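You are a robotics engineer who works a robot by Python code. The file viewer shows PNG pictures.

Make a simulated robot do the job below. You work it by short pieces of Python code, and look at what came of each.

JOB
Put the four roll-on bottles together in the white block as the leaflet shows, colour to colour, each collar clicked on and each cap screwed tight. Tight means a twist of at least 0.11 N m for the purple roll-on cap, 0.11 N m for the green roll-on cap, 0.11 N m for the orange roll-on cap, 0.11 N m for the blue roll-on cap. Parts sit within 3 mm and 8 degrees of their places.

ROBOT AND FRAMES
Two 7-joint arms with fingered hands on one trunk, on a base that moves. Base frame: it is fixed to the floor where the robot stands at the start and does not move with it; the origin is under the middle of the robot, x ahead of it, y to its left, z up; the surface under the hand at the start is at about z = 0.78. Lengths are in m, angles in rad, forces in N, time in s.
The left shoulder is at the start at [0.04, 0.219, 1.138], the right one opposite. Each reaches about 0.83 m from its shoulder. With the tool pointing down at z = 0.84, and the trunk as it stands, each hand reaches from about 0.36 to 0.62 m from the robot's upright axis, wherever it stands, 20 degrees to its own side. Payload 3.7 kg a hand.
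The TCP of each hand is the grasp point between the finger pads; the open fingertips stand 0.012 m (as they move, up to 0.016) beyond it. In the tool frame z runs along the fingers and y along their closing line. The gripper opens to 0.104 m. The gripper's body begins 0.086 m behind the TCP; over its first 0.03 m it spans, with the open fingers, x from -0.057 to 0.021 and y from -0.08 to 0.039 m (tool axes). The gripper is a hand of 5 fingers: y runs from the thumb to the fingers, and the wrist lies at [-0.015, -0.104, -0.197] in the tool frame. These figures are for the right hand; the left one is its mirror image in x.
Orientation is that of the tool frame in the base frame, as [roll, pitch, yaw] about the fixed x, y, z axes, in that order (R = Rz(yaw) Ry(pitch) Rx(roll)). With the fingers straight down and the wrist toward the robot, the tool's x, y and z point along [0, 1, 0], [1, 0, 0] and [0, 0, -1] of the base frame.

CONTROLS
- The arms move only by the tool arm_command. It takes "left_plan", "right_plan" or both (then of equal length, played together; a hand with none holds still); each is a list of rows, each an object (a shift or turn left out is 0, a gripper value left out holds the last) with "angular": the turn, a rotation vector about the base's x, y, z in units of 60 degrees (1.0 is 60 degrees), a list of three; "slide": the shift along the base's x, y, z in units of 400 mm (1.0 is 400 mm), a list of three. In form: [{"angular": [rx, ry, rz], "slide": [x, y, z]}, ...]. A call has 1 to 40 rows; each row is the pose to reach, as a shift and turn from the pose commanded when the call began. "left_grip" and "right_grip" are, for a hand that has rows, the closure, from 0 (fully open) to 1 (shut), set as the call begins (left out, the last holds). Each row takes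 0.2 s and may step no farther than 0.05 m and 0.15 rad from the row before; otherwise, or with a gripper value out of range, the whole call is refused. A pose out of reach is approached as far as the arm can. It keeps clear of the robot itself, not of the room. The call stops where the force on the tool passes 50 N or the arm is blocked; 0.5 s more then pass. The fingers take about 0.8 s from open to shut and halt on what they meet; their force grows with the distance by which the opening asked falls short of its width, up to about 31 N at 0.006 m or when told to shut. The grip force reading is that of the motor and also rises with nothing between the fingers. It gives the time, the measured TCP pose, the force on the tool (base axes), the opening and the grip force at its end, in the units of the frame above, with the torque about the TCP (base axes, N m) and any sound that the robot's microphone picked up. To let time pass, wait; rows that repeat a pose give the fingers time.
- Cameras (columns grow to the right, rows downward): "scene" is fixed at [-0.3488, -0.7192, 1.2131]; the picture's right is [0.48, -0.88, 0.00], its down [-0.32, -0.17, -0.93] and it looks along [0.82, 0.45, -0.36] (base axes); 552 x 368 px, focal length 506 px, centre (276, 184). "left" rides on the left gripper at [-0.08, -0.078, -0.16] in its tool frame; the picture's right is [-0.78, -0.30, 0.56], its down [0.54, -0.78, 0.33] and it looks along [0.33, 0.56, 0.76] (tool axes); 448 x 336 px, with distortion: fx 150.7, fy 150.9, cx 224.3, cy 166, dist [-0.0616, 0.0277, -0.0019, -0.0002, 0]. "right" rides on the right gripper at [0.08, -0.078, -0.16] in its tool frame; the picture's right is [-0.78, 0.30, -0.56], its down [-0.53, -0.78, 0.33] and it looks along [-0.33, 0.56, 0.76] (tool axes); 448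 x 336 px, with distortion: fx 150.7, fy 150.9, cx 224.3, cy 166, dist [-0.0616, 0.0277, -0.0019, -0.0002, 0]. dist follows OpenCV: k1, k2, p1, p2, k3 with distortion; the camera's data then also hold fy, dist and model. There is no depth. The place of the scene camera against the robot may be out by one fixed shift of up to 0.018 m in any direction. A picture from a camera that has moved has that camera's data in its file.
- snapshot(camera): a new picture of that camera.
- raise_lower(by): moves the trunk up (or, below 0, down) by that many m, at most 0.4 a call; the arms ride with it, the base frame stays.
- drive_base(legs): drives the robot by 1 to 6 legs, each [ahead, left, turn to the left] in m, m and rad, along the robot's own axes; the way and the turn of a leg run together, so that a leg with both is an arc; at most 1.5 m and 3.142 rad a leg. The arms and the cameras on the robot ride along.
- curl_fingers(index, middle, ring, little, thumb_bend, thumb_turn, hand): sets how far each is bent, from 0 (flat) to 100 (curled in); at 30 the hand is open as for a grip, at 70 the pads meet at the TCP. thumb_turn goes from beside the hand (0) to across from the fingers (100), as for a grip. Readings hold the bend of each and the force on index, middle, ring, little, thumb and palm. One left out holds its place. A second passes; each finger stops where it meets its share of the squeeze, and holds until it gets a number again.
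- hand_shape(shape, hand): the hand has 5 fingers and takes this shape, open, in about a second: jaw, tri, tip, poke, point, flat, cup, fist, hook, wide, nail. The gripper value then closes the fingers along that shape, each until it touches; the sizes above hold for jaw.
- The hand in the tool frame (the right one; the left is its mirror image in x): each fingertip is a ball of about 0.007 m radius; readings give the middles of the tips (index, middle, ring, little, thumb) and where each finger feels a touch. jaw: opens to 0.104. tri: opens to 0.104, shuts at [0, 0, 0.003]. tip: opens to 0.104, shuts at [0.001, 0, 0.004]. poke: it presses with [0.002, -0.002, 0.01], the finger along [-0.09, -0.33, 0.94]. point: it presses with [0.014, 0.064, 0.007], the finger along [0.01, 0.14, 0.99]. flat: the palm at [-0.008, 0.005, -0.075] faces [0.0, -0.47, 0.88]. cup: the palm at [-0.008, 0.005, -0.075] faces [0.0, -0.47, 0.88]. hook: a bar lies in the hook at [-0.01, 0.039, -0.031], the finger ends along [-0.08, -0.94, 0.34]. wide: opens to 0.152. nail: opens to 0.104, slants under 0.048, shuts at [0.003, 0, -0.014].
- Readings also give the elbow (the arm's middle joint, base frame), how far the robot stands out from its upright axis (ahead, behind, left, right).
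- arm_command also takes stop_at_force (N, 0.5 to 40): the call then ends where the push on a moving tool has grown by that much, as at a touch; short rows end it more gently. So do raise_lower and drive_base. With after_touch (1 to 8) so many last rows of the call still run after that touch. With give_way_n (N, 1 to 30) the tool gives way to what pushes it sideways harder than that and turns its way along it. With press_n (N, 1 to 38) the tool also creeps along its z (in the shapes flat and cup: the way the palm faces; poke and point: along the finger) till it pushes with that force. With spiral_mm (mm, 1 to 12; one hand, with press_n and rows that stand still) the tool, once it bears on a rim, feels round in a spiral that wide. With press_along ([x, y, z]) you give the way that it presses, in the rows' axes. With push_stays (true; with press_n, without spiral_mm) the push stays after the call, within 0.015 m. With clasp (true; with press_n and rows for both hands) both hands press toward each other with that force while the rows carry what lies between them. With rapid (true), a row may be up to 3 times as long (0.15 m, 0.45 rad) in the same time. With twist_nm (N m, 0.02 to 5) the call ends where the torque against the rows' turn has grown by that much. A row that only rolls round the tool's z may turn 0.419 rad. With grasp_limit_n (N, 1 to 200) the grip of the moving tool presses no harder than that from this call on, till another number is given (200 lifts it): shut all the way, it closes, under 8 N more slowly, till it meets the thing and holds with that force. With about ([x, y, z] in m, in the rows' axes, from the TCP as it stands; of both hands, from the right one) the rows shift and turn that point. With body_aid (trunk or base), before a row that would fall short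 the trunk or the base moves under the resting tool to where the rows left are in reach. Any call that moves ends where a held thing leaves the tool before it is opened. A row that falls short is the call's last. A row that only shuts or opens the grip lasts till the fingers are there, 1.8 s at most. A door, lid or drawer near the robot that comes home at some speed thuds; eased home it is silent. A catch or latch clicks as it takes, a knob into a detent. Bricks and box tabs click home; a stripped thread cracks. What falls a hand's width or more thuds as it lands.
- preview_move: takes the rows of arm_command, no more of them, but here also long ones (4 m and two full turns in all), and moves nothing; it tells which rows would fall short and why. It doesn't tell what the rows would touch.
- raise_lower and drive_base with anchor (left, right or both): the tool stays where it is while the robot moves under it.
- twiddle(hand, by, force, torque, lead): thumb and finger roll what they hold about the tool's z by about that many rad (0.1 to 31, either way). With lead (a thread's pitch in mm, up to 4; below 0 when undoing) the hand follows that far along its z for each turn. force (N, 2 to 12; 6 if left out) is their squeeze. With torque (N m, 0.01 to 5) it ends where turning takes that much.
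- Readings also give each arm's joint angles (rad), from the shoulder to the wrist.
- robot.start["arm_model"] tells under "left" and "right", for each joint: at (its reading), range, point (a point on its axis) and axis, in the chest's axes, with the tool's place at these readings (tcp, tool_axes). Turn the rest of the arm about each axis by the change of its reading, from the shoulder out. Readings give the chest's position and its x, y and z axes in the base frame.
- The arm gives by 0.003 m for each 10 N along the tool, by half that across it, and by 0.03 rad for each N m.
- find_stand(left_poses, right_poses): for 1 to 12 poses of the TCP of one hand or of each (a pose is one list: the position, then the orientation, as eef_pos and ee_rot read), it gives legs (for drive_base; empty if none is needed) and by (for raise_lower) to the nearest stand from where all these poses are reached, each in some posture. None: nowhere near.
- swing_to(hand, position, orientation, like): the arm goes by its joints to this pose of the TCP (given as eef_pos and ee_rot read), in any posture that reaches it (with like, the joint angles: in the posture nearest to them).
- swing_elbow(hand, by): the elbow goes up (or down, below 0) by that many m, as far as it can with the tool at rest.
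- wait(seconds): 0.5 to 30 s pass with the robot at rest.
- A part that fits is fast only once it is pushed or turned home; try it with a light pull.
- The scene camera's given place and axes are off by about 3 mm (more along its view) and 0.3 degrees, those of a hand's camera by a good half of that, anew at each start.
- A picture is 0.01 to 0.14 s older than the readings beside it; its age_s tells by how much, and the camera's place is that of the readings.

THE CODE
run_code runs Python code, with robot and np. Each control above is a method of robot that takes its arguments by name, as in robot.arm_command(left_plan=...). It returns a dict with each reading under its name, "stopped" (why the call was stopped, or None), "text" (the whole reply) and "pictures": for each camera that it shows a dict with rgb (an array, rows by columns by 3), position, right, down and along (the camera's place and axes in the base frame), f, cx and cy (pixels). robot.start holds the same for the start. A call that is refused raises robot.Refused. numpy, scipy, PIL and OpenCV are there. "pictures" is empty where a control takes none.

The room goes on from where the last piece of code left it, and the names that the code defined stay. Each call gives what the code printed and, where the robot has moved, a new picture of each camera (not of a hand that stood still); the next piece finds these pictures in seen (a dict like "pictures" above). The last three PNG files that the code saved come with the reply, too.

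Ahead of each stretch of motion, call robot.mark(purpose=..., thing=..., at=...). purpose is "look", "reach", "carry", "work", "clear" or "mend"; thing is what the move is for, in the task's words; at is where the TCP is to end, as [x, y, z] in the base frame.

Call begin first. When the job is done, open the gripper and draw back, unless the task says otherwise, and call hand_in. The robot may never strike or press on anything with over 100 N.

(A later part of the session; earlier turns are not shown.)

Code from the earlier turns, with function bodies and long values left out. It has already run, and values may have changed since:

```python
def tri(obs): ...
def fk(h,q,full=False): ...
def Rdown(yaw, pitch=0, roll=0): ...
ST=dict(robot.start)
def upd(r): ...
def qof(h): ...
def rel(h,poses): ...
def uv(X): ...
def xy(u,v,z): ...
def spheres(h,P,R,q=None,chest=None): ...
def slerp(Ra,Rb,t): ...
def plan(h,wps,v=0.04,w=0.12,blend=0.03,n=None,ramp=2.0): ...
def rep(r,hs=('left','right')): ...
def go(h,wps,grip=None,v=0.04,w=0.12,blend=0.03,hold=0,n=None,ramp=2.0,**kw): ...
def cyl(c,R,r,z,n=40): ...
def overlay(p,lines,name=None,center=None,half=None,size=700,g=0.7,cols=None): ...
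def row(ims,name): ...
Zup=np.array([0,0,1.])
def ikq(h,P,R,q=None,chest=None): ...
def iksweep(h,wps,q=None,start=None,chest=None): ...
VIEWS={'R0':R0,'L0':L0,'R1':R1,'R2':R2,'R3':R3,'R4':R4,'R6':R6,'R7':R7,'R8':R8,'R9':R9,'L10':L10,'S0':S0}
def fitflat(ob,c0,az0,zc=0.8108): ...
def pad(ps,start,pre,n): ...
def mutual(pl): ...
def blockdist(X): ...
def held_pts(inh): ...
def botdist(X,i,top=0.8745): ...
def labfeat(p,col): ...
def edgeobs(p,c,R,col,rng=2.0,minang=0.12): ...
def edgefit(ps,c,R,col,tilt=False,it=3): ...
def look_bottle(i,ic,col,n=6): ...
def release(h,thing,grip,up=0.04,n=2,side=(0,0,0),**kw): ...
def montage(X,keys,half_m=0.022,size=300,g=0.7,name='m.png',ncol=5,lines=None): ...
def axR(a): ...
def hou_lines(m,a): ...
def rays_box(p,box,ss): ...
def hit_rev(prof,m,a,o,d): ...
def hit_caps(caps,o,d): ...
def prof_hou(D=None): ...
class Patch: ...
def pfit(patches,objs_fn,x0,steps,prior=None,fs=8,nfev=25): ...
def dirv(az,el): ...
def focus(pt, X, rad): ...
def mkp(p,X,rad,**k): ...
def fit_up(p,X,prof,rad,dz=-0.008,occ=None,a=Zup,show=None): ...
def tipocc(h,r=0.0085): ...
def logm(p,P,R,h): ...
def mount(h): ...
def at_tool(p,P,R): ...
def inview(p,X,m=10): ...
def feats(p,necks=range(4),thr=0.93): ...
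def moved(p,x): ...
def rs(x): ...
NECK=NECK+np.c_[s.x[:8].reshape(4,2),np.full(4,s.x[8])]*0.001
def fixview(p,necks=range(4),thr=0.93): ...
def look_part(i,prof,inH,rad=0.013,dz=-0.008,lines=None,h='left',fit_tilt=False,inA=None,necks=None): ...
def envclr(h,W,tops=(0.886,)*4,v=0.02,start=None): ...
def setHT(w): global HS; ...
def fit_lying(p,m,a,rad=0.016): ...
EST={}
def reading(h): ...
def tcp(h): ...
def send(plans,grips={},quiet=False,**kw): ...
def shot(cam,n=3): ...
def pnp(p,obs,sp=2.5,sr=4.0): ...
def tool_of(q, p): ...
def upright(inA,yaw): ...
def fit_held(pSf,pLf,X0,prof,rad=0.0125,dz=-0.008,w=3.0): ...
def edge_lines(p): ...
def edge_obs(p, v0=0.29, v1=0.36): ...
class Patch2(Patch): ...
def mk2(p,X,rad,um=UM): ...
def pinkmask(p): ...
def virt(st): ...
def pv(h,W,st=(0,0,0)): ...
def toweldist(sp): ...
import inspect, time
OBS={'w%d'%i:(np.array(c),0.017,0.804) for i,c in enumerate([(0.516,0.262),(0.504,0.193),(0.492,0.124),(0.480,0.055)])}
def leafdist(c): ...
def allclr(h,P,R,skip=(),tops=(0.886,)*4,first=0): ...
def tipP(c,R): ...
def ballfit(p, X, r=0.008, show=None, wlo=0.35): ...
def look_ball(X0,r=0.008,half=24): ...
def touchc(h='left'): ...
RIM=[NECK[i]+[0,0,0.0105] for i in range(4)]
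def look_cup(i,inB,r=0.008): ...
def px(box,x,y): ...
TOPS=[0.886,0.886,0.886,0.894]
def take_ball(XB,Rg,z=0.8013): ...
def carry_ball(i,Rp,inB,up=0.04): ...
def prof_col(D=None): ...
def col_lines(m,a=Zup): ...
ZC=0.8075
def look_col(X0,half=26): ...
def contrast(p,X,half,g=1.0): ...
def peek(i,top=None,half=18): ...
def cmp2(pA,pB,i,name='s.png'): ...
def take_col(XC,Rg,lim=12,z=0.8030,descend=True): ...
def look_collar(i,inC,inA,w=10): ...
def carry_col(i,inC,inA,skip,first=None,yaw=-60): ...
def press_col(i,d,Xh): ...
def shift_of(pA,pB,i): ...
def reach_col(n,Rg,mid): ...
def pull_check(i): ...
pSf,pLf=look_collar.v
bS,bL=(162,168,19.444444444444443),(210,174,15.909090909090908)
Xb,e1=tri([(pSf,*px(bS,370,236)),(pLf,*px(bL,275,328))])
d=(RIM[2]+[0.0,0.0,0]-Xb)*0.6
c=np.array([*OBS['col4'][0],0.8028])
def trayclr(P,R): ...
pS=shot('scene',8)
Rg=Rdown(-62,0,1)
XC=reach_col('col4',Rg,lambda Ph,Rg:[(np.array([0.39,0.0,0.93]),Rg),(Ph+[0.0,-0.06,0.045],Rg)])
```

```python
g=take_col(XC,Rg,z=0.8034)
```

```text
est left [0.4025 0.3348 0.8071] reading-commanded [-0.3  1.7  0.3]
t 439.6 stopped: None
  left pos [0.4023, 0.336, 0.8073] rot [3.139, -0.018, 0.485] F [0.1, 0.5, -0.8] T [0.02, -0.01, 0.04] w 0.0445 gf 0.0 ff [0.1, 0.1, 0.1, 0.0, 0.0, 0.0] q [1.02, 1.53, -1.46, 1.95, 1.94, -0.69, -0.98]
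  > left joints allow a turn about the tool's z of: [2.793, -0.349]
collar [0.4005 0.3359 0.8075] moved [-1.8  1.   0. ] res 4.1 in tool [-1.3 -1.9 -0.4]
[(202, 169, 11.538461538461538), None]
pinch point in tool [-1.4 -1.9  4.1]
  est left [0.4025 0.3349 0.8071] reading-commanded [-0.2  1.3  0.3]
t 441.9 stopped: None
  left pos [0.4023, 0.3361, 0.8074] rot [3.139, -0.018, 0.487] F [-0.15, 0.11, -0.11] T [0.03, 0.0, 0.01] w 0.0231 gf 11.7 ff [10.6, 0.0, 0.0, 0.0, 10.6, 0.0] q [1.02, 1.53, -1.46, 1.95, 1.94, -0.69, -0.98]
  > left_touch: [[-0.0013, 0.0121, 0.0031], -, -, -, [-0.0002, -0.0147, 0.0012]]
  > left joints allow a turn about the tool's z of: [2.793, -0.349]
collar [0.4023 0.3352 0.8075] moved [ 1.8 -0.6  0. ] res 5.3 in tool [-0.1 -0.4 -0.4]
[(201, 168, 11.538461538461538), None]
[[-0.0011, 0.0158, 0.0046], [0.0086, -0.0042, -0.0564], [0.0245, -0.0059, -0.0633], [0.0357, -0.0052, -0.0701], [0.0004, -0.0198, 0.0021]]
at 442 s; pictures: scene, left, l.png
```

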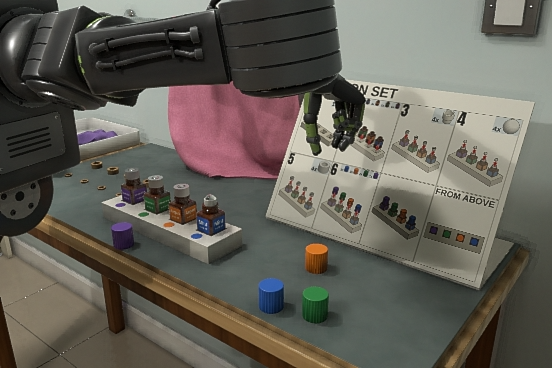

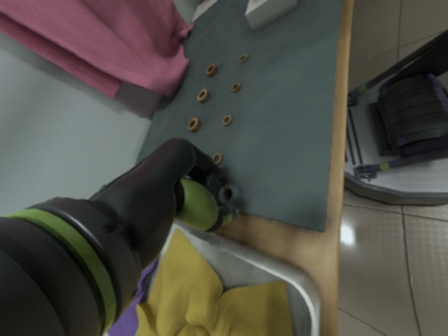

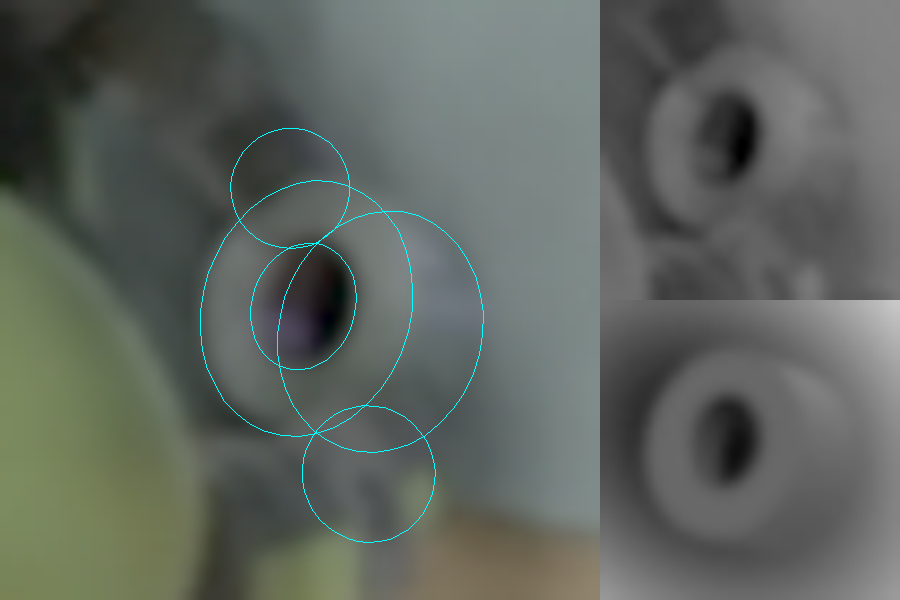

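```python
inC=np.array([-0.0006,-0.0010,-0.0018]); inA=g[1]; P,R=tcp('left')
Xh,ah=carry_col(3,inC,inA,'col4',first=[(P+[0.002,-0.015,0.05],R),(xy(0.405,0.1,0.91),R)])
VIEWS['LS3']=look_collar.v[1]
```

```text
(0.0182, 'b2', 3) every row is in reach
collar bottom over last rows [[55.0, 57.0, 24.0], [39.0, 30.0, 24.0], [14.0, 11.0, 21.0], [0.0, -1.0, 11.0], [0.0, -1.0, 4.0]]
  est left [ 0.3085 -0.2483  0.902 ] reading-commanded [ 1.4 -0.5  0.2]
t 447.9 stopped: None
  left pos [0.3095, -0.2487, 0.9021] rot [3.138, -0.016, 0.523] F [-0.1, 0.6, -0.8] T [-0.05, 0.01, -0.02] w 0.023 gf 11.3 ff [11.0, 0.1, 0.0, 0.0, 11.0, 0.0] q [1.38, -0.25, -1.58, 1.8, 0.84, -1.32, 1.04]
  > left_touch: [[-0.0011, 0.012, 0.0028], -, -, -, [-0.0009, -0.0149, 0.0017]]
  > left joints allow a turn about the tool's z of: [1.571, -0.524]
fixview scene [('d', 0), ('d', 1), ('d', 2), ('d', 3)] [-0.   0.1 -0.  -0.1  0.2  0.2] [-0.   0.   0.1 -0.  -0.  -0.  -0.  -0. ]
fixview left [('d', 1), ('d', 2)] [ 1.  -0.4  0.1 -0.3 -0.9 -0.8] [-0.1 -0.1  0.   0. ]
collar top - rim: by arm [ 0.8 -0.8 19.1] by hand camera [ 2.  -1.3 19.2] tilt [0.  0.1]
fit [ 1.3 -2.8 18.6] tilt [2.2 0.5] bottom [ 0.7 -3.   3.1]
[(191, 177, 19.444444444444443), (212, 175, 15.909090909090908)]
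[(191, 177, 19.444444444444443), (212, 175, 15.909090909090908)]
at 448 s; pictures: scene, left, s.png, l.png
```

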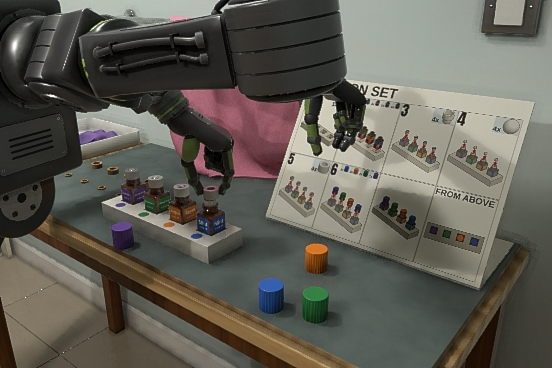

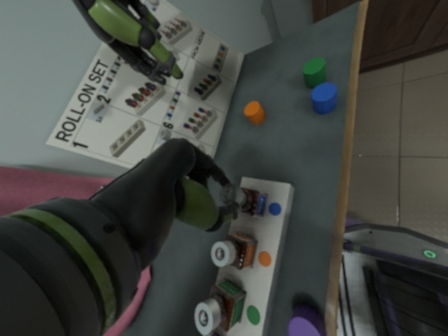

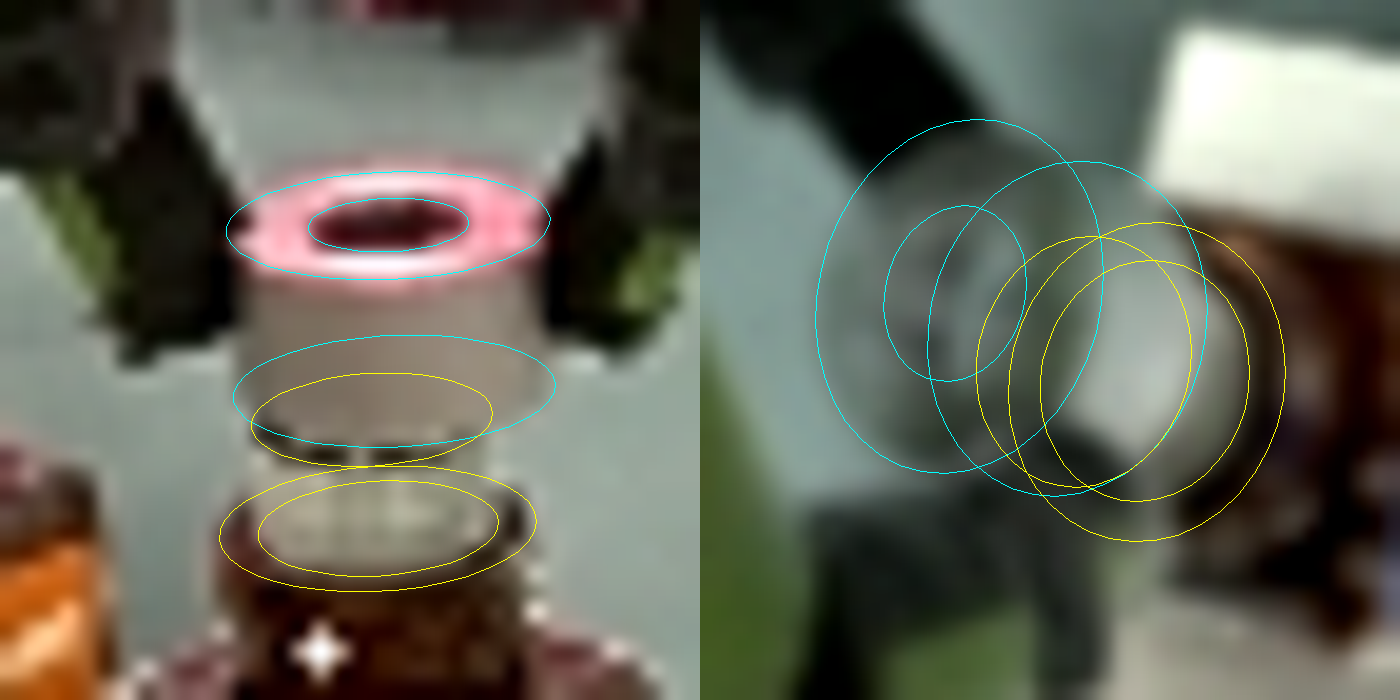

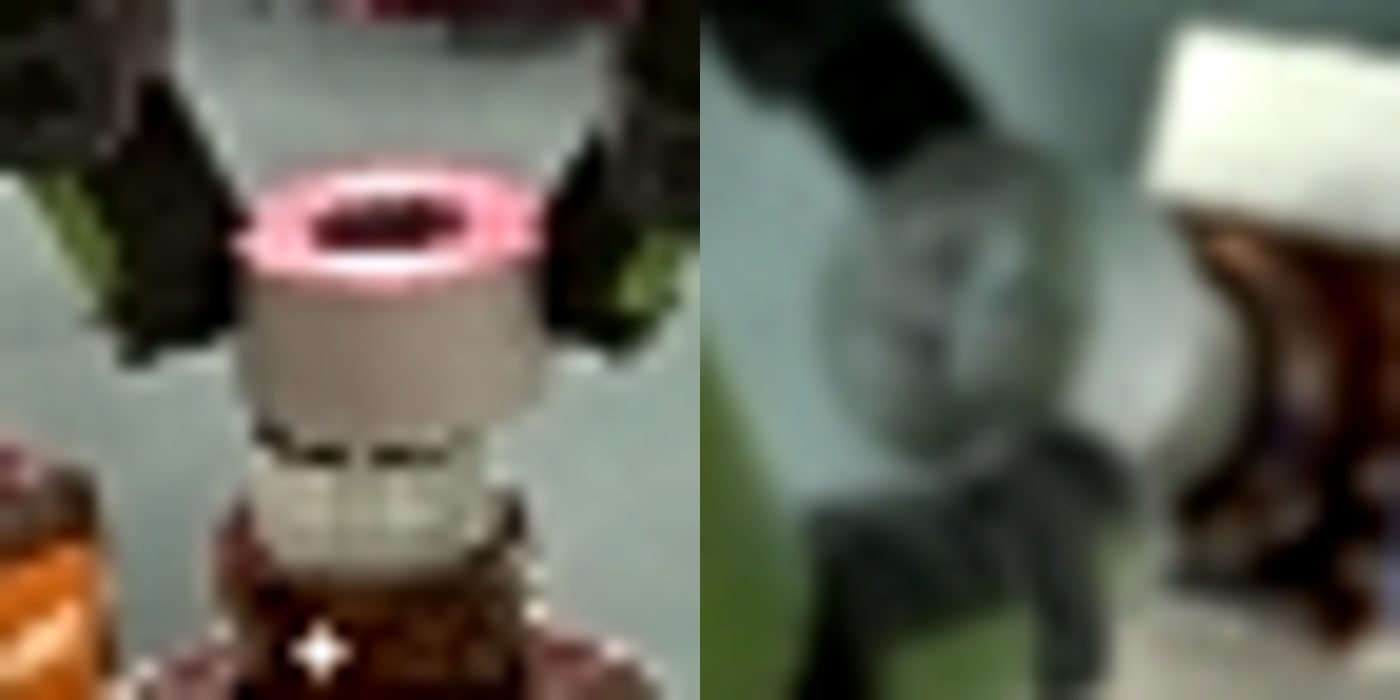

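```python
P1,R=tcp('left'); d=np.array([-0.0005,0.0018,-0.0022]); inC=R.T@(Xh-P1)
robot.mark(purpose='work',thing='collar (press on till it clicks)',at=(P1+d-[0,0,0.012]).tolist())
r=send({'left':[(P1+d*0.6,R),(P1+d,R)]})
Xh,ah=look_collar(3,inC,inA)
```

```text
est left [ 0.3079 -0.2465  0.8998] reading-commanded [-0.7  0.4  0.3]
t 448.8 stopped: None
  left pos [0.3073, -0.2461, 0.9001] rot [3.138, -0.015, 0.522] F [0.0, -0.5, -0.1] T [0.03, 0.0, 0.02] w 0.023 gf 12.2 ff [11.2, 0.1, 0.0, 0.2, 11.2, 0.0] q [1.38, -0.24, -1.58, 1.81, 0.83, -1.32, 1.05]
  > left_touch: [[-0.0006, 0.0121, 0.003], -, -, -, [-0.0013, -0.0149, 0.0022]]
  > left joints allow a turn about the tool's z of: [1.571, -0.524]
fixview scene [('d', 0), ('d', 1), ('d', 2), ('d', 3)] [-0.   0.1 -0.  -0.1  0.2  0.2] [-0.   0.   0.1 -0.  -0.  -0.  -0.  -0. ]
fixview left [('d', 1), ('d', 2)] [ 0.9  0.8  0.6  0.9 -1.   0.1] [-0.   0.  -0.1  0. ]
collar top - rim: by arm [ 0.6 -1.  16.5] by hand camera [ 1.7  0.  17.2] tilt [0.  0.1]
fit [ 1.4  2.3 16.4] tilt [1.3 0.4] bottom [1.  2.2 0.9]
[(191, 177, 19.444444444444443), (211, 172, 15.909090909090908)]
[(191, 177, 19.444444444444443), (211, 172, 15.909090909090908)]
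at 449 s; pictures: scene, s.png, l.png
```

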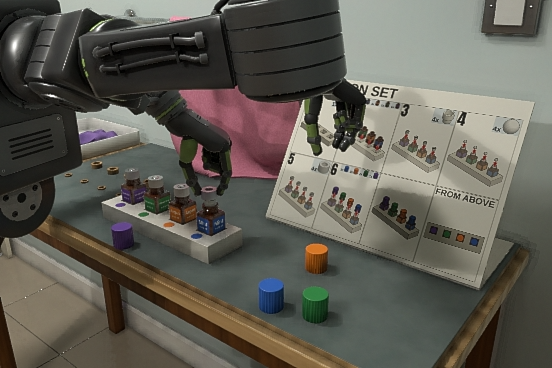

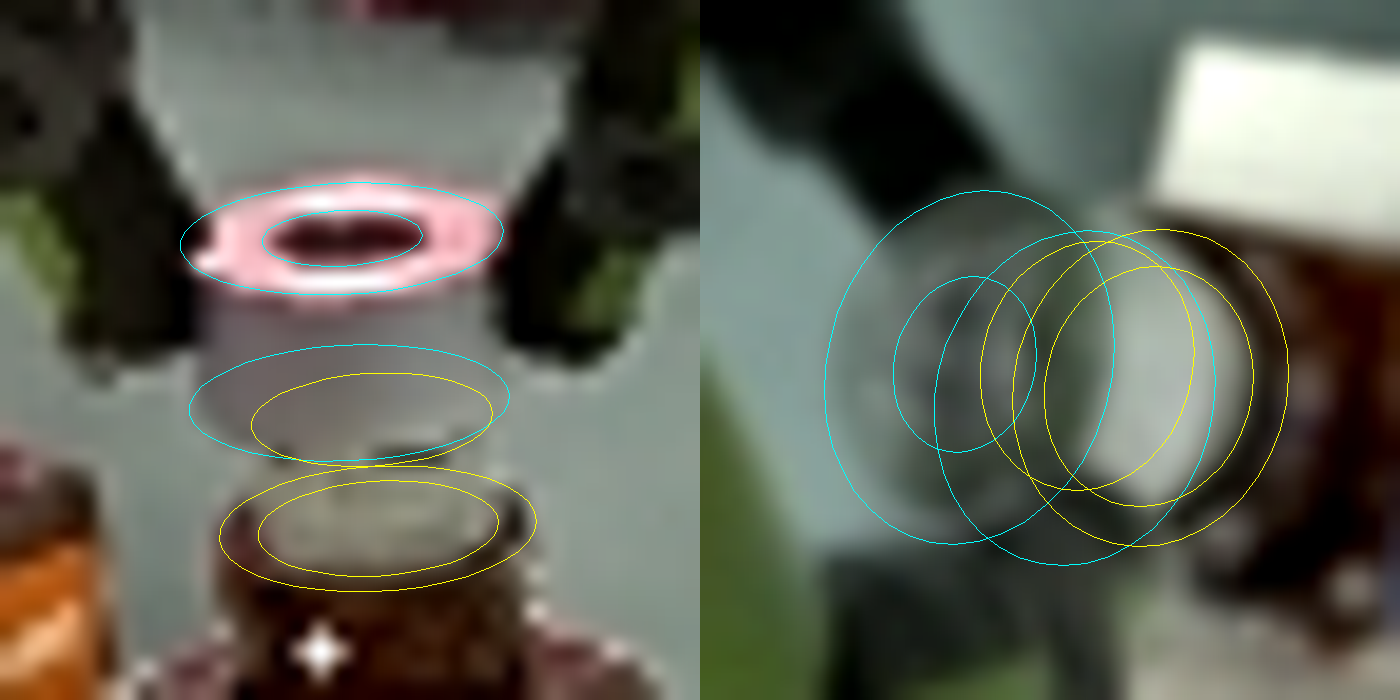

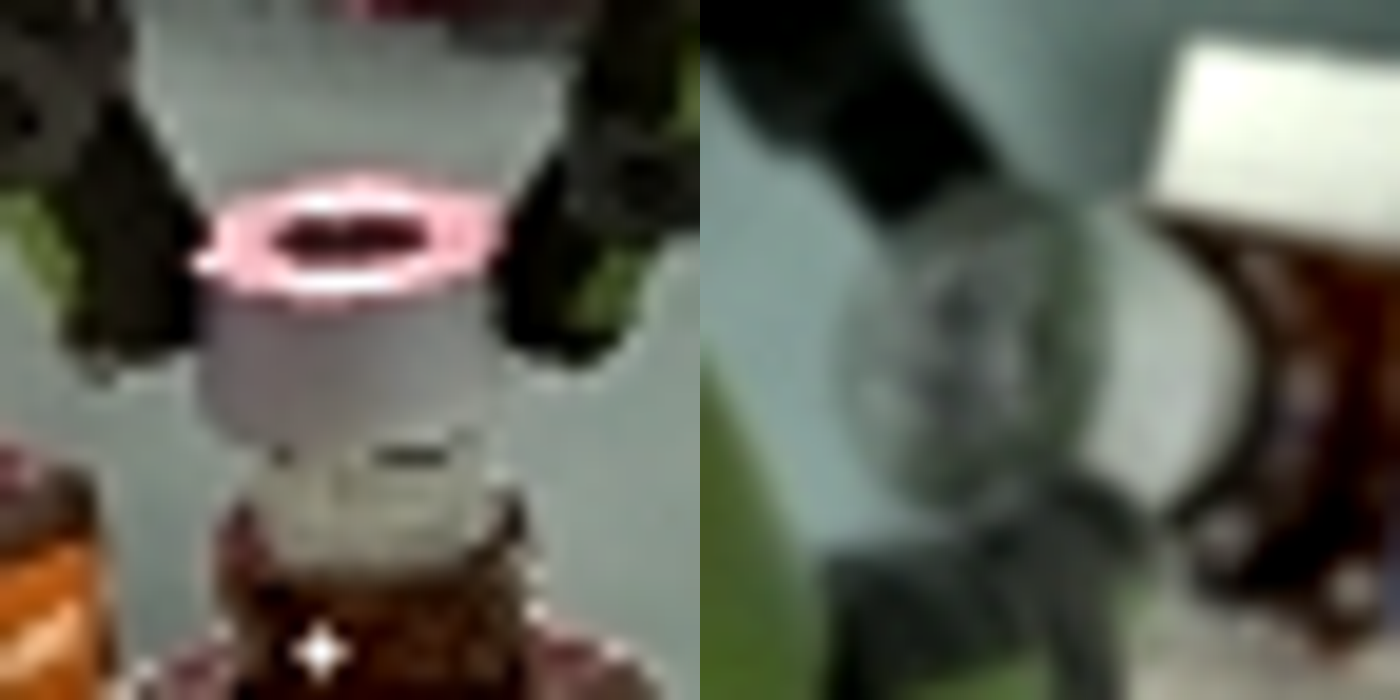

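```python
r=press_col(3,np.array([0.0002,-0.0014,-0.0004]),Xh)
```

```text
est left [ 0.308  -0.2481  0.8992] reading-commanded [-0.3 -1.1 -1.3]
t 449.3 stopped: None
  left pos [0.3078, -0.249, 0.8981] rot [3.14, -0.015, 0.522] F [0.6, 0.1, 0.1] T [0.0, -0.03, 0.02] w 0.023 gf 11.8 ff [11.0, 0.1, 0.1, 0.0, 11.1, 0.1] q [1.37, -0.25, -1.58, 1.8, 0.83, -1.31, 1.05]
  > left_touch: [[-0.0007, 0.0121, 0.0032], -, -, -, [-0.0015, -0.0155, 0.0022]]
  > left joints allow a turn about the tool's z of: [1.571, -0.349]
t 466.2 stopped: stopped in row 4 (left hand): it sank and bears again, or is held from two sides; the commanded pose is now the measured one
  left pos [0.3071, -0.2488, 0.882] rot [-3.12, -0.005, 0.52] F [0.2, -0.06, 5.39] T [-0.01, -0.03, 0.02] w 0.023 gf 17.1 ff [15.4, 0.1, 0.0, 0.1, 16.1, 0.1] q [1.33, -0.25, -1.6, 1.78, 0.82, -1.31, 1.02]
  > left_touch: [[-0.002, 0.0118, 0.0031], -, -, -, [-0.0018, -0.0155, 0.0028]]
  > left joints allow a turn about the tool's z of: [1.571, -0.524]
  > the left tool went since the first touch: [-0.0009, 0.001, -0.0135]
  > heard: snap
  > stopped in row 4 (left hand): it sank and bears again, or is held from two sides; the commanded pose is now the measured one
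travel [ -0.2  -2.7 -18.1] heard snap
fixview scene [('d', 0), ('d', 1), ('d', 2), ('d', 3)] [-0.   0.1 -0.  -0.1  0.2  0.2] [-0.   0.   0.1 -0.  -0.  -0.  -0.  -0. ]
fixview left [('d', 1), ('d', 2)] [ 0.9  0.8  0.9  1.1 -1.  -0.1] [-0.1  0.   0.  -0. ]
[(191, 180, 16.666666666666668), (191, 180, 16.666666666666668), (205, 172, 13.636363636363637)]
at 466 s; pictures: scene, left, s.png
```

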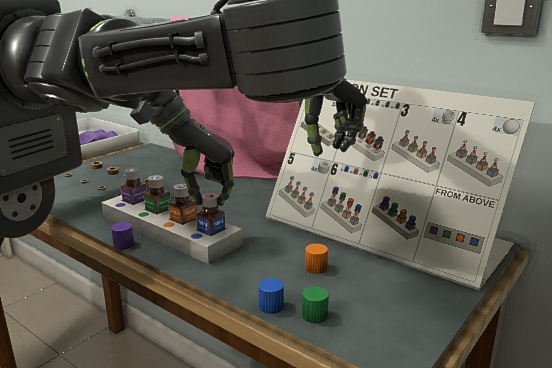

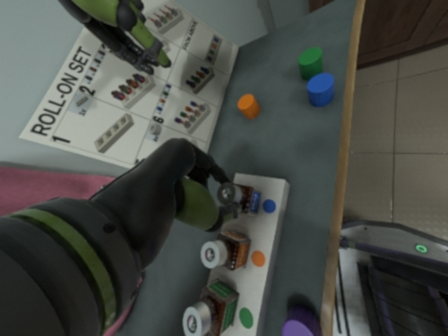

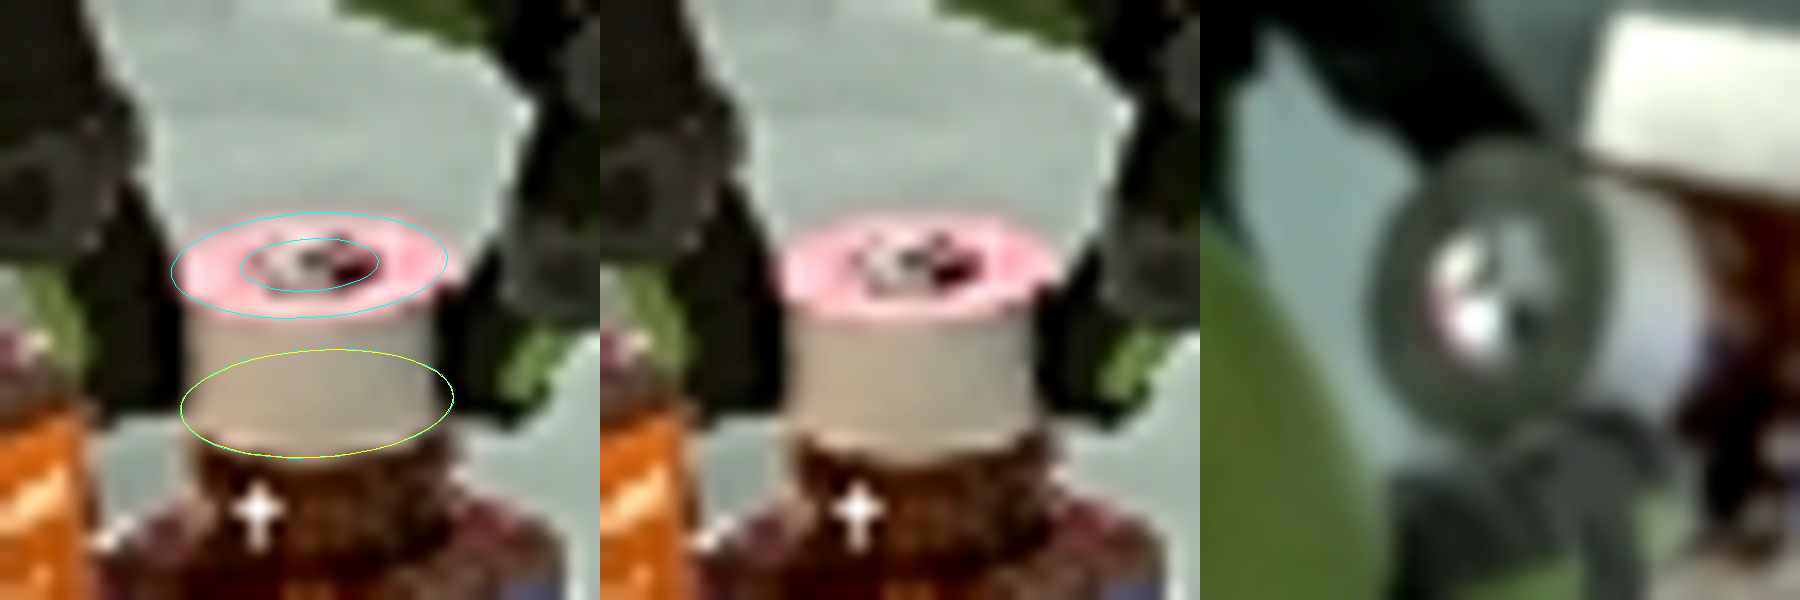

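```python
OBS.pop('col4',None)
ok=pull_check(3)
P,R=tcp('left'); VIEWS['LS3b']=at_tool(shot('left',8),P,R); VIEWS['S5']=shot('scene',8)
```

```text
est left [ 0.3071 -0.2485  0.8895] reading-commanded [0.2 1.6 0.1]
t 467.3 stopped: None
  left pos [0.3073, -0.2472, 0.8896] rot [-3.119, -0.006, 0.52] F [-0.6, 0.0, -1.3] T [0.0, 0.01, 0.03] w 0.0226 gf 17.0 ff [15.1, 0.1, 0.0, 0.0, 14.8, 0.1] q [1.34, -0.26, -1.58, 1.78, 0.83, -1.32, 1.02]
  > left_touch: [[-0.0016, 0.012, 0.0044], -, -, -, [-0.002, -0.0152, 0.003]]
  > left joints allow a turn about the tool's z of: [1.571, -0.524]
bottle rose by mm 4.9
[(184, 184, 10.0), (184, 184, 10.0), (184, 184, 10.0)]
  est left [ 0.3071 -0.2481  0.884 ] reading-commanded [-0.1  1.7 -0. ]
t 468.9 stopped: stopped in row 4 (left hand): the force on the tool changed by as much as was asked; the commanded pose now lies on the row's line, as far along as the tool got
  left pos [0.307, -0.2468, 0.884] rot [-3.121, -0.006, 0.519] F [1.1, 0.2, 0.9] T [-0.01, -0.06, 0.01] w 0.0226 gf 16.7 ff [15.3, 0.0, 0.0, 0.0, 15.2, 0.0] q [1.33, -0.25, -1.59, 1.78, 0.82, -1.31, 1.02]
  > left_touch: [[-0.0026, 0.0117, 0.0041], -, -, -, [-0.0013, -0.0148, 0.0031]]
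  > left joints allow a turn about the tool's z of: [1.571, -0.524]
  > stopped in row 4 (left hand): the force on the tool changed by as much as was asked; the commanded pose now lies on the row's line, as far along as the tool got
  est left [ 0.3072 -0.2483  0.9097] reading-commanded [ 0.4 -0.7 -1.1]
t 471.2 stopped: None
  left pos [0.3075, -0.2488, 0.9089] rot [-3.12, -0.009, 0.521] F [-0.1, 0.5, 0.9] T [0.02, 0.02, 0.01] w 0.0447 gf 0.1 ff [0.1, 0.0, 0.0, 0.1, 0.0, 0.1] q [1.36, -0.26, -1.54, 1.78, 0.87, -1.35, 1.0]
  > left joints allow a turn about the tool's z of: [1.571, -0.349]
back to mm 0.6
at 471 s; pictures: scene, left, s.png
```

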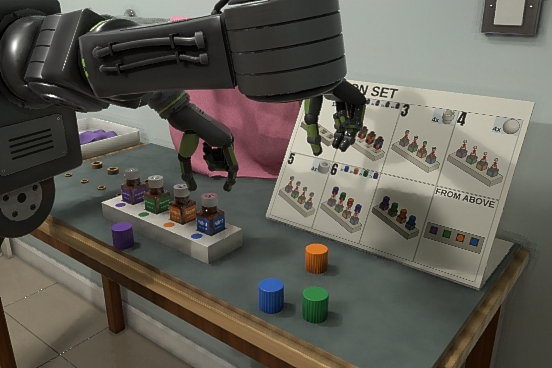

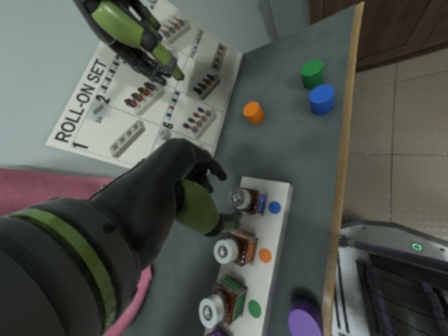

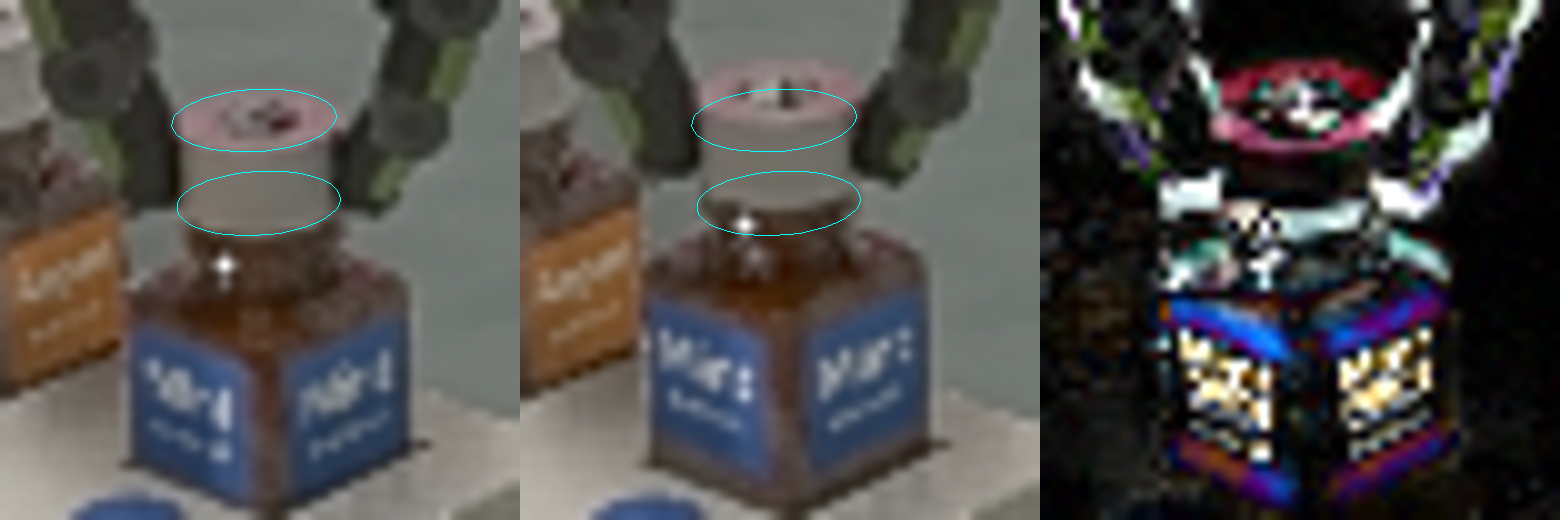

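```python
KD=dict(ro=0.018,H=0.037)
def prof_cap(D=None):
    D=D or KD; return [(0,-D['H']),(D['ro'],-D['H']),(D['ro'],0),(0,0)],[0,0,1]
def cap_lines(m,a=Zup):
    R=axR(a); return [cyl(m,R,KD['ro'],0),cyl(m,R,KD['ro'],-KD['H'])]
pS=VIEWS['S5']; pL=fixview(VIEWS['LS3b'],[]); ims=[]; CAP={}
for i in range(4):
    X0=np.array([*OBS['cap%d'%i][0],0.829]); vs=[pS,pL] if i else [pS]
    for it in range(2):
        PS=[mkp(p,X0-[0,0,0.018],0.032,color=True) for p in vs]
        def objs(x,j):
            D=dict(ro=x[4],H=x[5]); return [(prof_cap(D),np.array([x[2*j],x[2*j+1],0.792+x[5]]),Zup)]
        y,e=pfit(PS,objs,[*X0[:2],*X0[:2],0.018,0.037],[0.001]*4+[0.0005,0.001],prior=lambda x:[(x[4]-0.018)*1000,(x[0]-x[2])*100,(x[1]-x[3])*100],nfev=25); X0=np.array([y[0],y[1],0.829])
    print(i,y.round(4),round(e,1)); CAP[i]=X0
    ims+=[overlay(p,cap_lines(np.array([y[2*j],y[2*j+1],0.792+y[5]])),center=X0-[0,0,0.018],half=24,size=260) for j,p in enumerate(vs)]
row(ims,'s.png')
print(ST['right_fingertips'])
```

```text
fixview left [('d', 1), ('d', 2), ('d', 3)] [ 0.8  0.5 -0.4  0.4 -0.6 -0.6] [-0.  -0.1 -0.1  0.   0.1  0.1]
0 [ 0.2337 -0.1066  0.2337 -0.1066  0.0176  0.0381] 6.5
1 [ 0.2076 -0.4935  0.2066 -0.4949  0.0179  0.0361] 6.4
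2 [ 0.3276 -0.4408  0.3259 -0.4446  0.0182  0.0351] 6.9
3 [ 0.1977 -0.4285  0.1962 -0.43    0.018   0.0361] 5.4
[(98, 212, 5.416666666666667), (291, 280, 5.416666666666667), (287, 51, 5.416666666666667), (292, 233, 5.416666666666667), (229, 90, 5.416666666666667), (247, 271, 5.416666666666667), (296, 77, 5.416666666666667)]
[[0.0077, 0.023, 0.0038], [-0.0086, 0.0242, 0.0033], [-0.0252, -0.0069, -0.0558], [-0.0367, -0.0079, -0.0616], [0.0001, -0.024, 0.0034]]
at 471 s; pictures: s.png
```

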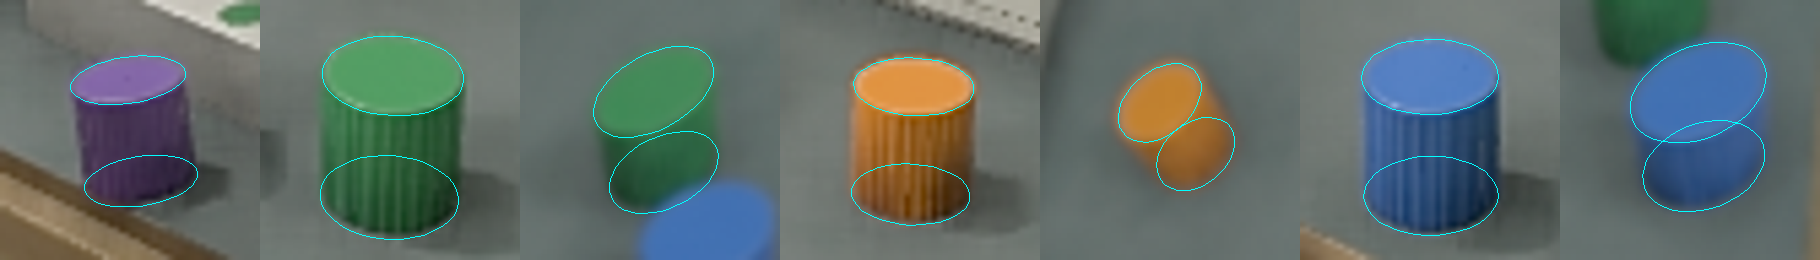

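```python
import re
KD.update(H=0.036)
for i,c in enumerate([(0.235,-0.106),(0.207,-0.494),(0.326,-0.443),(0.197,-0.429)]): OBS['cap%d'%i]=(np.array(c),0.018,0.829); CAP[i]=np.array([*c,0.828])
def short_rows(h,W,st):
    f=virt(st); W=[f(*w) for w in W]; t=robot.preview_move(**{h+'_plan':rel(h,W)})['text'].split('\n')[0]
    if t.startswith('every'): return []
    m=re.search(r'row ([\d, ]+)',t); return [int(x) for x in m.group(1).replace(' ','').split(',') if x]
def yawrange(h,X,st,mid,step=20,n=9):
    out=[]
    for s in (1,-1):
        ys=[mid+s*step*k for k in range(n+1)]; W=[(X+[0,0,0.08],Rdown(mid))]+[(X,Rdown(y)) for y in ys]
        b=[k for k in short_rows(h,W,st) if k>=2]
        out.append(ys[-1] if not b else (None if b[0]==2 else ys[b[0]-3]))
    return out
t0=time.time()
for h,sts in (('left',[(-0.16,0.03,-40),(-0.12,0,-35),(-0.14,-0.05,-30),(-0.12,-0.1,-25)]),('right',[(-0.12,0,0),(-0.15,0,-10),(-0.12,0.05,-15)])):
    for st in sts:
        mid=(-60 if h=='left' else 60)+st[2]
        print(h,st,'sock',[yawrange(h,NECK[i]+[0,0,0.012],st,mid) for i in range(4)],'caps',[yawrange(h,CAP[i]-[0,0,0.012],st,mid,n=4) for i in range(4)],round(time.time()-t0))
```

```text
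left (-0.16, 0.03, -40) sock [[80, -280], [80, -280], [60, -260], [60, -260]] caps [[-20, -180], [-60, -100], [-20, -100], [-20, -140]] 16
left (-0.12, 0, -35) sock [[-55, -275], [45, -275], [85, -275], [85, -275]] caps [[-15, -175], [-55, -115], [-15, -115], [-35, -155]] 30
left (-0.14, -0.05, -30) sock [[50, -270], [50, -270], [90, -270], [90, -270]] caps [[-70, -170], [-50, -130], [-10, -110], [-10, -170]] 40
left (-0.12, -0.1, -25) sock [[-45, -265], [55, -265], [55, -265], [95, -265]] caps [[None, None], [-45, -145], [-5, -145], [-5, -165]] 52
right (-0.12, 0, 0) sock [[60, 40], [60, 20], [None, None], [None, None]] caps [[None, None], [100, -20], [100, -20], [100, -20]] 87
right (-0.15, 0, -10) sock [[50, 30], [50, 10], [None, None], [None, None]] caps [[None, None], [110, -30], [50, -30], [90, -30]] 113
right (-0.12, 0.05, -15) sock [[45, 25], [45, 5], [None, None], [None, None]] caps [[None, None], [85, -35], [45, -35], [85, -35]] 143
at 471 s; pictures: scene
```

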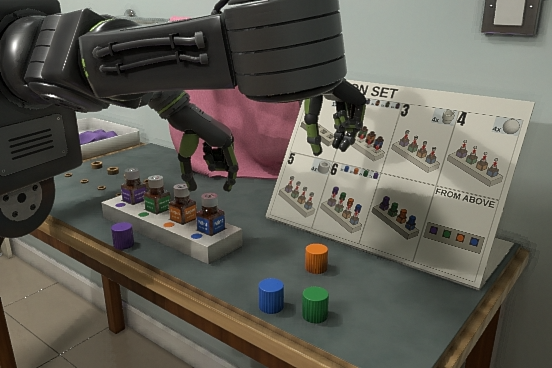

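```python
for st in [(-0.16,-0.03,-33),(-0.17,-0.06,-30),(-0.15,-0.02,-35)]:
    mid=-60+st[2]
    print(st,'sock',[yawrange('left',NECK[i]+[0,0,0.012],st,mid) for i in range(4)],'caps',[yawrange('left',CAP[i]-[0,0,0.012],st,mid,n=4,step=15) for i in range(4)])
P,R=tcp('right'); print(P)
for tgt,yaw in (((0.075,-0.52,0.82),-70),((0.06,-0.55,0.82),-80),((0.1,-0.56,0.82),-60)):
    W=[(np.array([0.24,-0.52,0.96]),Rdown(-40)),(np.array([0.11,-0.54,0.90]),Rdown(yaw+10)),(np.array(tgt),Rdown(yaw))]
    q,e=iksweep('right',W); cp=np.array(ST['chest position']); CA=np.array(ST['chest axes']).T
    print(tgt,pv('right',W),q.round(2),round(e,4),(fk('right',q,True)[2]@CA.T+cp)[[3,5]].round(2).tolist())
print({k:ST[k] for k in ST if 'elbow' in k or 'stands' in k})
```

```text
(-0.16, -0.03, -33) sock [[87, -273], [87, -273], [87, -273], [67, -253]] caps [[-33, -153], [-33, -123], [-33, -108], [-33, -153]]
(-0.17, -0.06, -30) sock [[90, -270], [90, -270], [90, -270], [70, -250]] caps [[-30, -150], [-30, -120], [-30, -120], [-30, -150]]
(-0.15, -0.02, -35) sock [[45, -275], [45, -275], [85, -275], [65, -255]] caps [[-35, -155], [-35, -125], [-35, -110], [-35, -155]]
[ 0.3971 -0.4263  0.9796]
(0.075, -0.52, 0.82) right hand would fall short: row 2, 3 (row 2: joint 2 at its end (1 is at the shoulder); short by 0.106 m and 0.244 rad; another posture of the arm re [ 1.09  2.54 -2.1   2.43 -2.83  0.75 -1.31] 0.0405 [[-0.14, -0.42, 1.24], [0.05, -0.45, 1.02]]
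(0.06, -0.55, 0.82) right hand would fall short: row 2, 3 (row 2: joint 2 at its end (1 is at the shoulder); short by 0.102 m and 0.367 rad; another posture of the arm re [ 1.06  2.54 -2.1   2.37 -2.83  0.77 -1.16] 0.0737 [[-0.14, -0.42, 1.25], [0.04, -0.46, 1.02]]
(0.1, -0.56, 0.82) right hand would fall short: row 2, 3 (row 2: joint 2 at its end (1 is at the shoulder); short by 0.108 m and 0.14 rad; another posture of the arm rea [ 1.12  2.54 -2.08  2.29 -2.83  0.53 -1.49] 0.0358 [[-0.14, -0.42, 1.24], [0.04, -0.48, 1.02]]
{'left_elbow': [0.3778, 0.1195, 1.0757], 'right_elbow': [0.0343, -0.528, 1.185], 'stands out': [0.407, 0.36, 0.282, 0.604]}
at 471 s; pictures: scene
```

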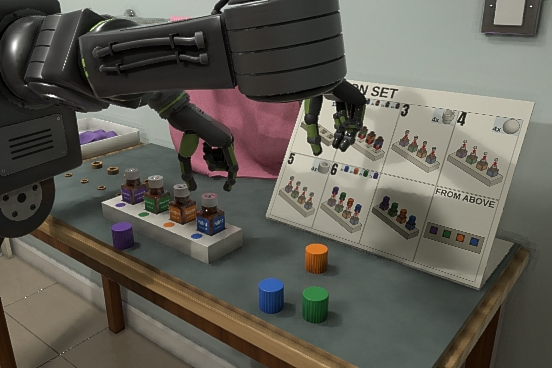

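```python
P,R=tcp('left')
robot.mark(purpose='clear',thing='collar',at=(P+[0,0,0.03]).tolist())
r=go('left',[(P+[0,0,0.03],R)],v=0.02,ramp=1.0)
robot.mark(purpose='reach',thing='roll-on caps (drive to a stand that reaches them)',at=(P+[0,0,0.03]).tolist())
r=robot.drive_base(legs=[[-0.150,-0.103,-0.5236]],anchor='left'); upd(r); EST.clear(); rep(r); print(r['text'][-420:])
```

```text
est left [ 0.3072 -0.2485  0.9395] reading-commanded [ 0.1 -0.5 -0.5]
t 472.3 stopped: None
  left pos [0.3073, -0.2488, 0.9392] rot [-3.118, -0.005, 0.522] F [0.2, -0.1, 0.4] T [-0.02, 0.0, -0.04] w 0.0447 gf 0.1 ff [0.0, 0.0, 0.1, 0.0, 0.0, 0.0] q [1.49, -0.26, -1.52, 1.79, 0.98, -1.33, 1.04]
  > left joints allow a turn about the tool's z of: [1.571, -0.349]
t 476.9 stopped: None
  left pos [0.3088, -0.2473, 0.9404] rot [-3.116, -0.002, 0.521] F [0.1, 0.2, -0.8] T [0.05, -0.02, -0.03] w 0.0447 gf 0.0 ff [0.0, 0.0, 0.0, 0.1, 0.1, 0.1] q [1.49, 0.66, -1.45, 2.01, 1.07, -1.24, 0.88]
  right pos [-0.0328, -0.6043, 0.9801] rot [-3.137, -0.004, 0.614] F [-0.2, 0.8, 1.2] T [0.04, 0.02, 0.0] w 0.0333 gf 0.0 ff [0.0, 0.0, 0.1, 0.0, 0.0, 0.1] q [1.02, 1.83, -0.93, 2.33, -1.96, 1.22, -2.05]
79, -0.0616], [0.0001, -0.024, 0.0034]]
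right_joint angles: [1.023, 1.833, -0.929, 2.334, -1.957, 1.215, -2.054]
right_elbow: [-0.3986, -0.5146, 1.1774]
trunk travel left (down, up): [-0.372, 0.099]
robot x, y, heading: [-0.1227, -0.0617, -0.521]
stands out: [0.521, 0.362, 0.461, 0.602]
chest position: [-0.1232, -0.062, 1.1349]
chest axes: [[0.8671, -0.4982, -0.0008], [0.4982, 0.8671, 0.0011], [0.0001, -0.0013, 1.0]]
at 477 s; pictures: scene, right, left
```

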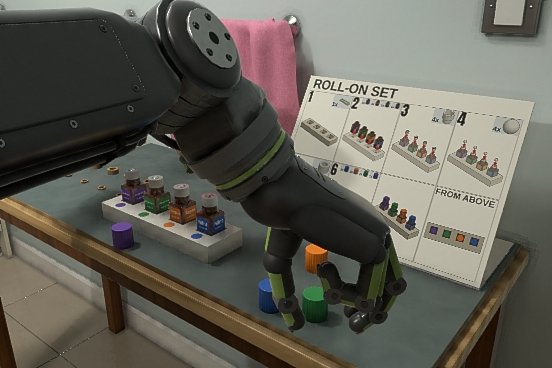

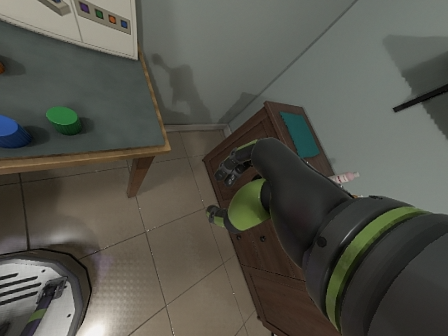

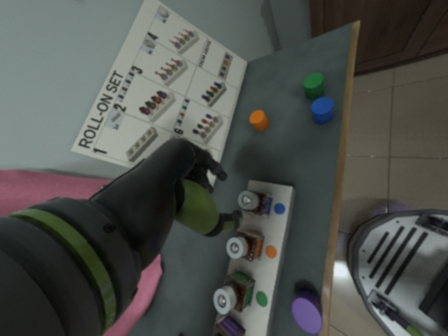

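```python
P,R=tcp('left'); pT=at_tool(shot('left',8),P,R); pLf=fixview(pT,[])
setHT(0.052); TOPS=[0.894]*4; ZG=0.813
for i in range(4):
    c=np.array([*CAP[i][:2],ZG]); print(i,[(yaw,allclr('left',tipP(c,Rdown(yaw)),Rdown(yaw),skip=('cap%d'%i,),tops=TOPS)[:2]) for yaw in (-30,-45,-60,-90,-120,-150)])
Rg=Rdown(-42); c=np.array([*CAP[3][:2],ZG]); Ph=tipP(c,Rg)+[0,0,0.036]
WL=[(P+[-0.04,-0.08,0.0],slerp(R,Rg,0.5)),(Ph+[0,0,0.035],Rg),(Ph,Rg)]
PR,RR=tcp('right'); WR=[(PR+[-0.03,0.03,-0.15],RR),(PR+[-0.06,0.08,-0.30],RR)]
pl={'left':plan('left',WL,v=0.03),'right':plan('right',WR,v=0.035)}; n=max(map(len,pl.values())); pl={'left':plan('left',WL,v=0.03,n=n),'right':plan('right',WR,v=0.035,n=n)}
mutual(pl); print(min(allclr('left',*p,skip=('cap3',),tops=TOPS) for p in pl['left']))
q,e=iksweep('right',WR); cp=np.array(ST['chest position']); CA=np.array(ST['chest axes']).T; print((fk('right',q,True)[2]@CA.T+cp)[[3,5]].round(2).tolist())
X=NECK[3]+[0,0,0.02]; q=qof('left')
for y in [-60,-30,0,30,50,30,0,-30,-60,-90,-120,-150,-180,-210,-240]:
    q,e=ikq('left',X,Rdown(y),q); print(y,q.round(2),round(e,4),(fk('left',q,True)[2]@CA.T+cp)[3].round(2))
```

```text
fixview left [('d', 1), ('d', 2), ('d', 3)] [-0.6  0.2  0.2  0.3  0.6  0.3] [ 0.   0.1  0.  -0.1  0.  -0. ]
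0 [(-30, (-0.0018, 'block')), (-45, (0.0021, 'block')), (-60, (0.0089, 'block')), (-90, (0.017, 'b1')), (-120, (0.0205, 'block')), (-150, (0.0031, 'block'))]
1 [(-30, (0.0233, 'cap3')), (-45, (0.0125, 'cap3')), (-60, (0.0028, 'cap3')), (-90, (-0.0027, 'cap3')), (-120, (0.0142, 'cap3')), (-150, (0.036, 'cap3'))]
2 [(-30, (0.0594, 'leaf')), (-45, (0.0571, 'leaf')), (-60, (0.0539, 'leaf')), (-90, (0.0569, 'leaf')), (-120, (0.0497, 'leaf')), (-150, (0.0101, 'leaf'))]
3 [(-30, (0.0235, 'cap1')), (-45, (0.0127, 'cap1')), (-60, (0.0032, 'cap1')), (-90, (-0.0021, 'cap1')), (-120, (0.0145, 'cap1')), (-150, (0.0168, 'cap1'))]
mutual [np.float64(0.28), np.float64(0.257), np.float64(0.229), np.float64(0.206), np.float64(0.187), np.float64(0.173), np.float64(0.163), np.float64(0.159), np.float64(0.162), np.float64(0.167), np.float64(0.164), np.float64(0.161)]
12 right hand would fall short: row 9, 10, 11, 12 (row 9: joint 3, 5 at its end (1 is at the shoulder); short by 0.035 m and 0.017 rad; another posture of the arm reaches the last pose; with body_aid the robot looks for a place from which the rows are in reach)
(0.0267, 'cap1', 0)
[[-0.35, -0.55, 1.12], [-0.14, -0.5, 0.92]]
-60 [ 1.39  0.67 -1.51  2.01  0.92 -1.15  0.92] 0.0 [0.33 0.14 1.09]
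-30 [ 1.37  0.52 -1.5   2.02  0.76 -1.56  1.48] 0.0003 [0.33 0.09 1.08]
0 [ 1.34  0.34 -1.47  1.89  0.77 -1.93  1.91] 0.0 [0.32 0.04 1.07]
30 [ 1.55  0.19 -1.68  1.67  1.15 -1.98  2.47] 0.0 [ 0.31 -0.01  1.13]
50 [ 1.62  0.1  -1.78  1.49  1.4  -1.97  2.74] 0.0 [ 0.3  -0.04  1.15]
30 [ 1.66  0.17 -1.82  1.67  1.27 -1.86  2.51] 0.0001 [ 0.31 -0.02  1.16]
0 [ 1.71  0.31 -1.88  1.89  1.07 -1.62  2.15] 0.0 [0.32 0.02 1.17]
-30 [ 1.75  0.47 -1.93  2.02  0.92 -1.29  1.72] 0.0 [0.33 0.08 1.18]
-60 [ 1.79  0.61 -1.98  2.01  0.99 -0.87  1.15] 0.0001 [0.33 0.12 1.19]
-90 [ 1.86  0.63 -2.09  1.87  1.59 -0.53  0.18] 0.0 [0.33 0.13 1.2 ]
-120 [ 1.66  0.62 -1.84  1.63  2.09 -0.84 -0.8 ] 0.0 [0.34 0.12 1.16]
-150 [ 1.57  0.48 -1.72  1.35  2.25 -1.24 -1.38] 0.0003 [0.33 0.07 1.13]
-180 [ 1.55  0.29 -1.71  1.1   2.25 -1.61 -1.84] 0.0 [0.32 0.02 1.13]
-210 [ 1.56  0.12 -1.74  0.94  2.14 -1.87 -2.29] 0.0 [ 0.3  -0.03  1.13]
-240 [ 1.62  0.01 -1.86  0.95  2.03 -1.97 -2.73] 0.0 [ 0.29 -0.06  1.15]
at 477 s; pictures: scene
```

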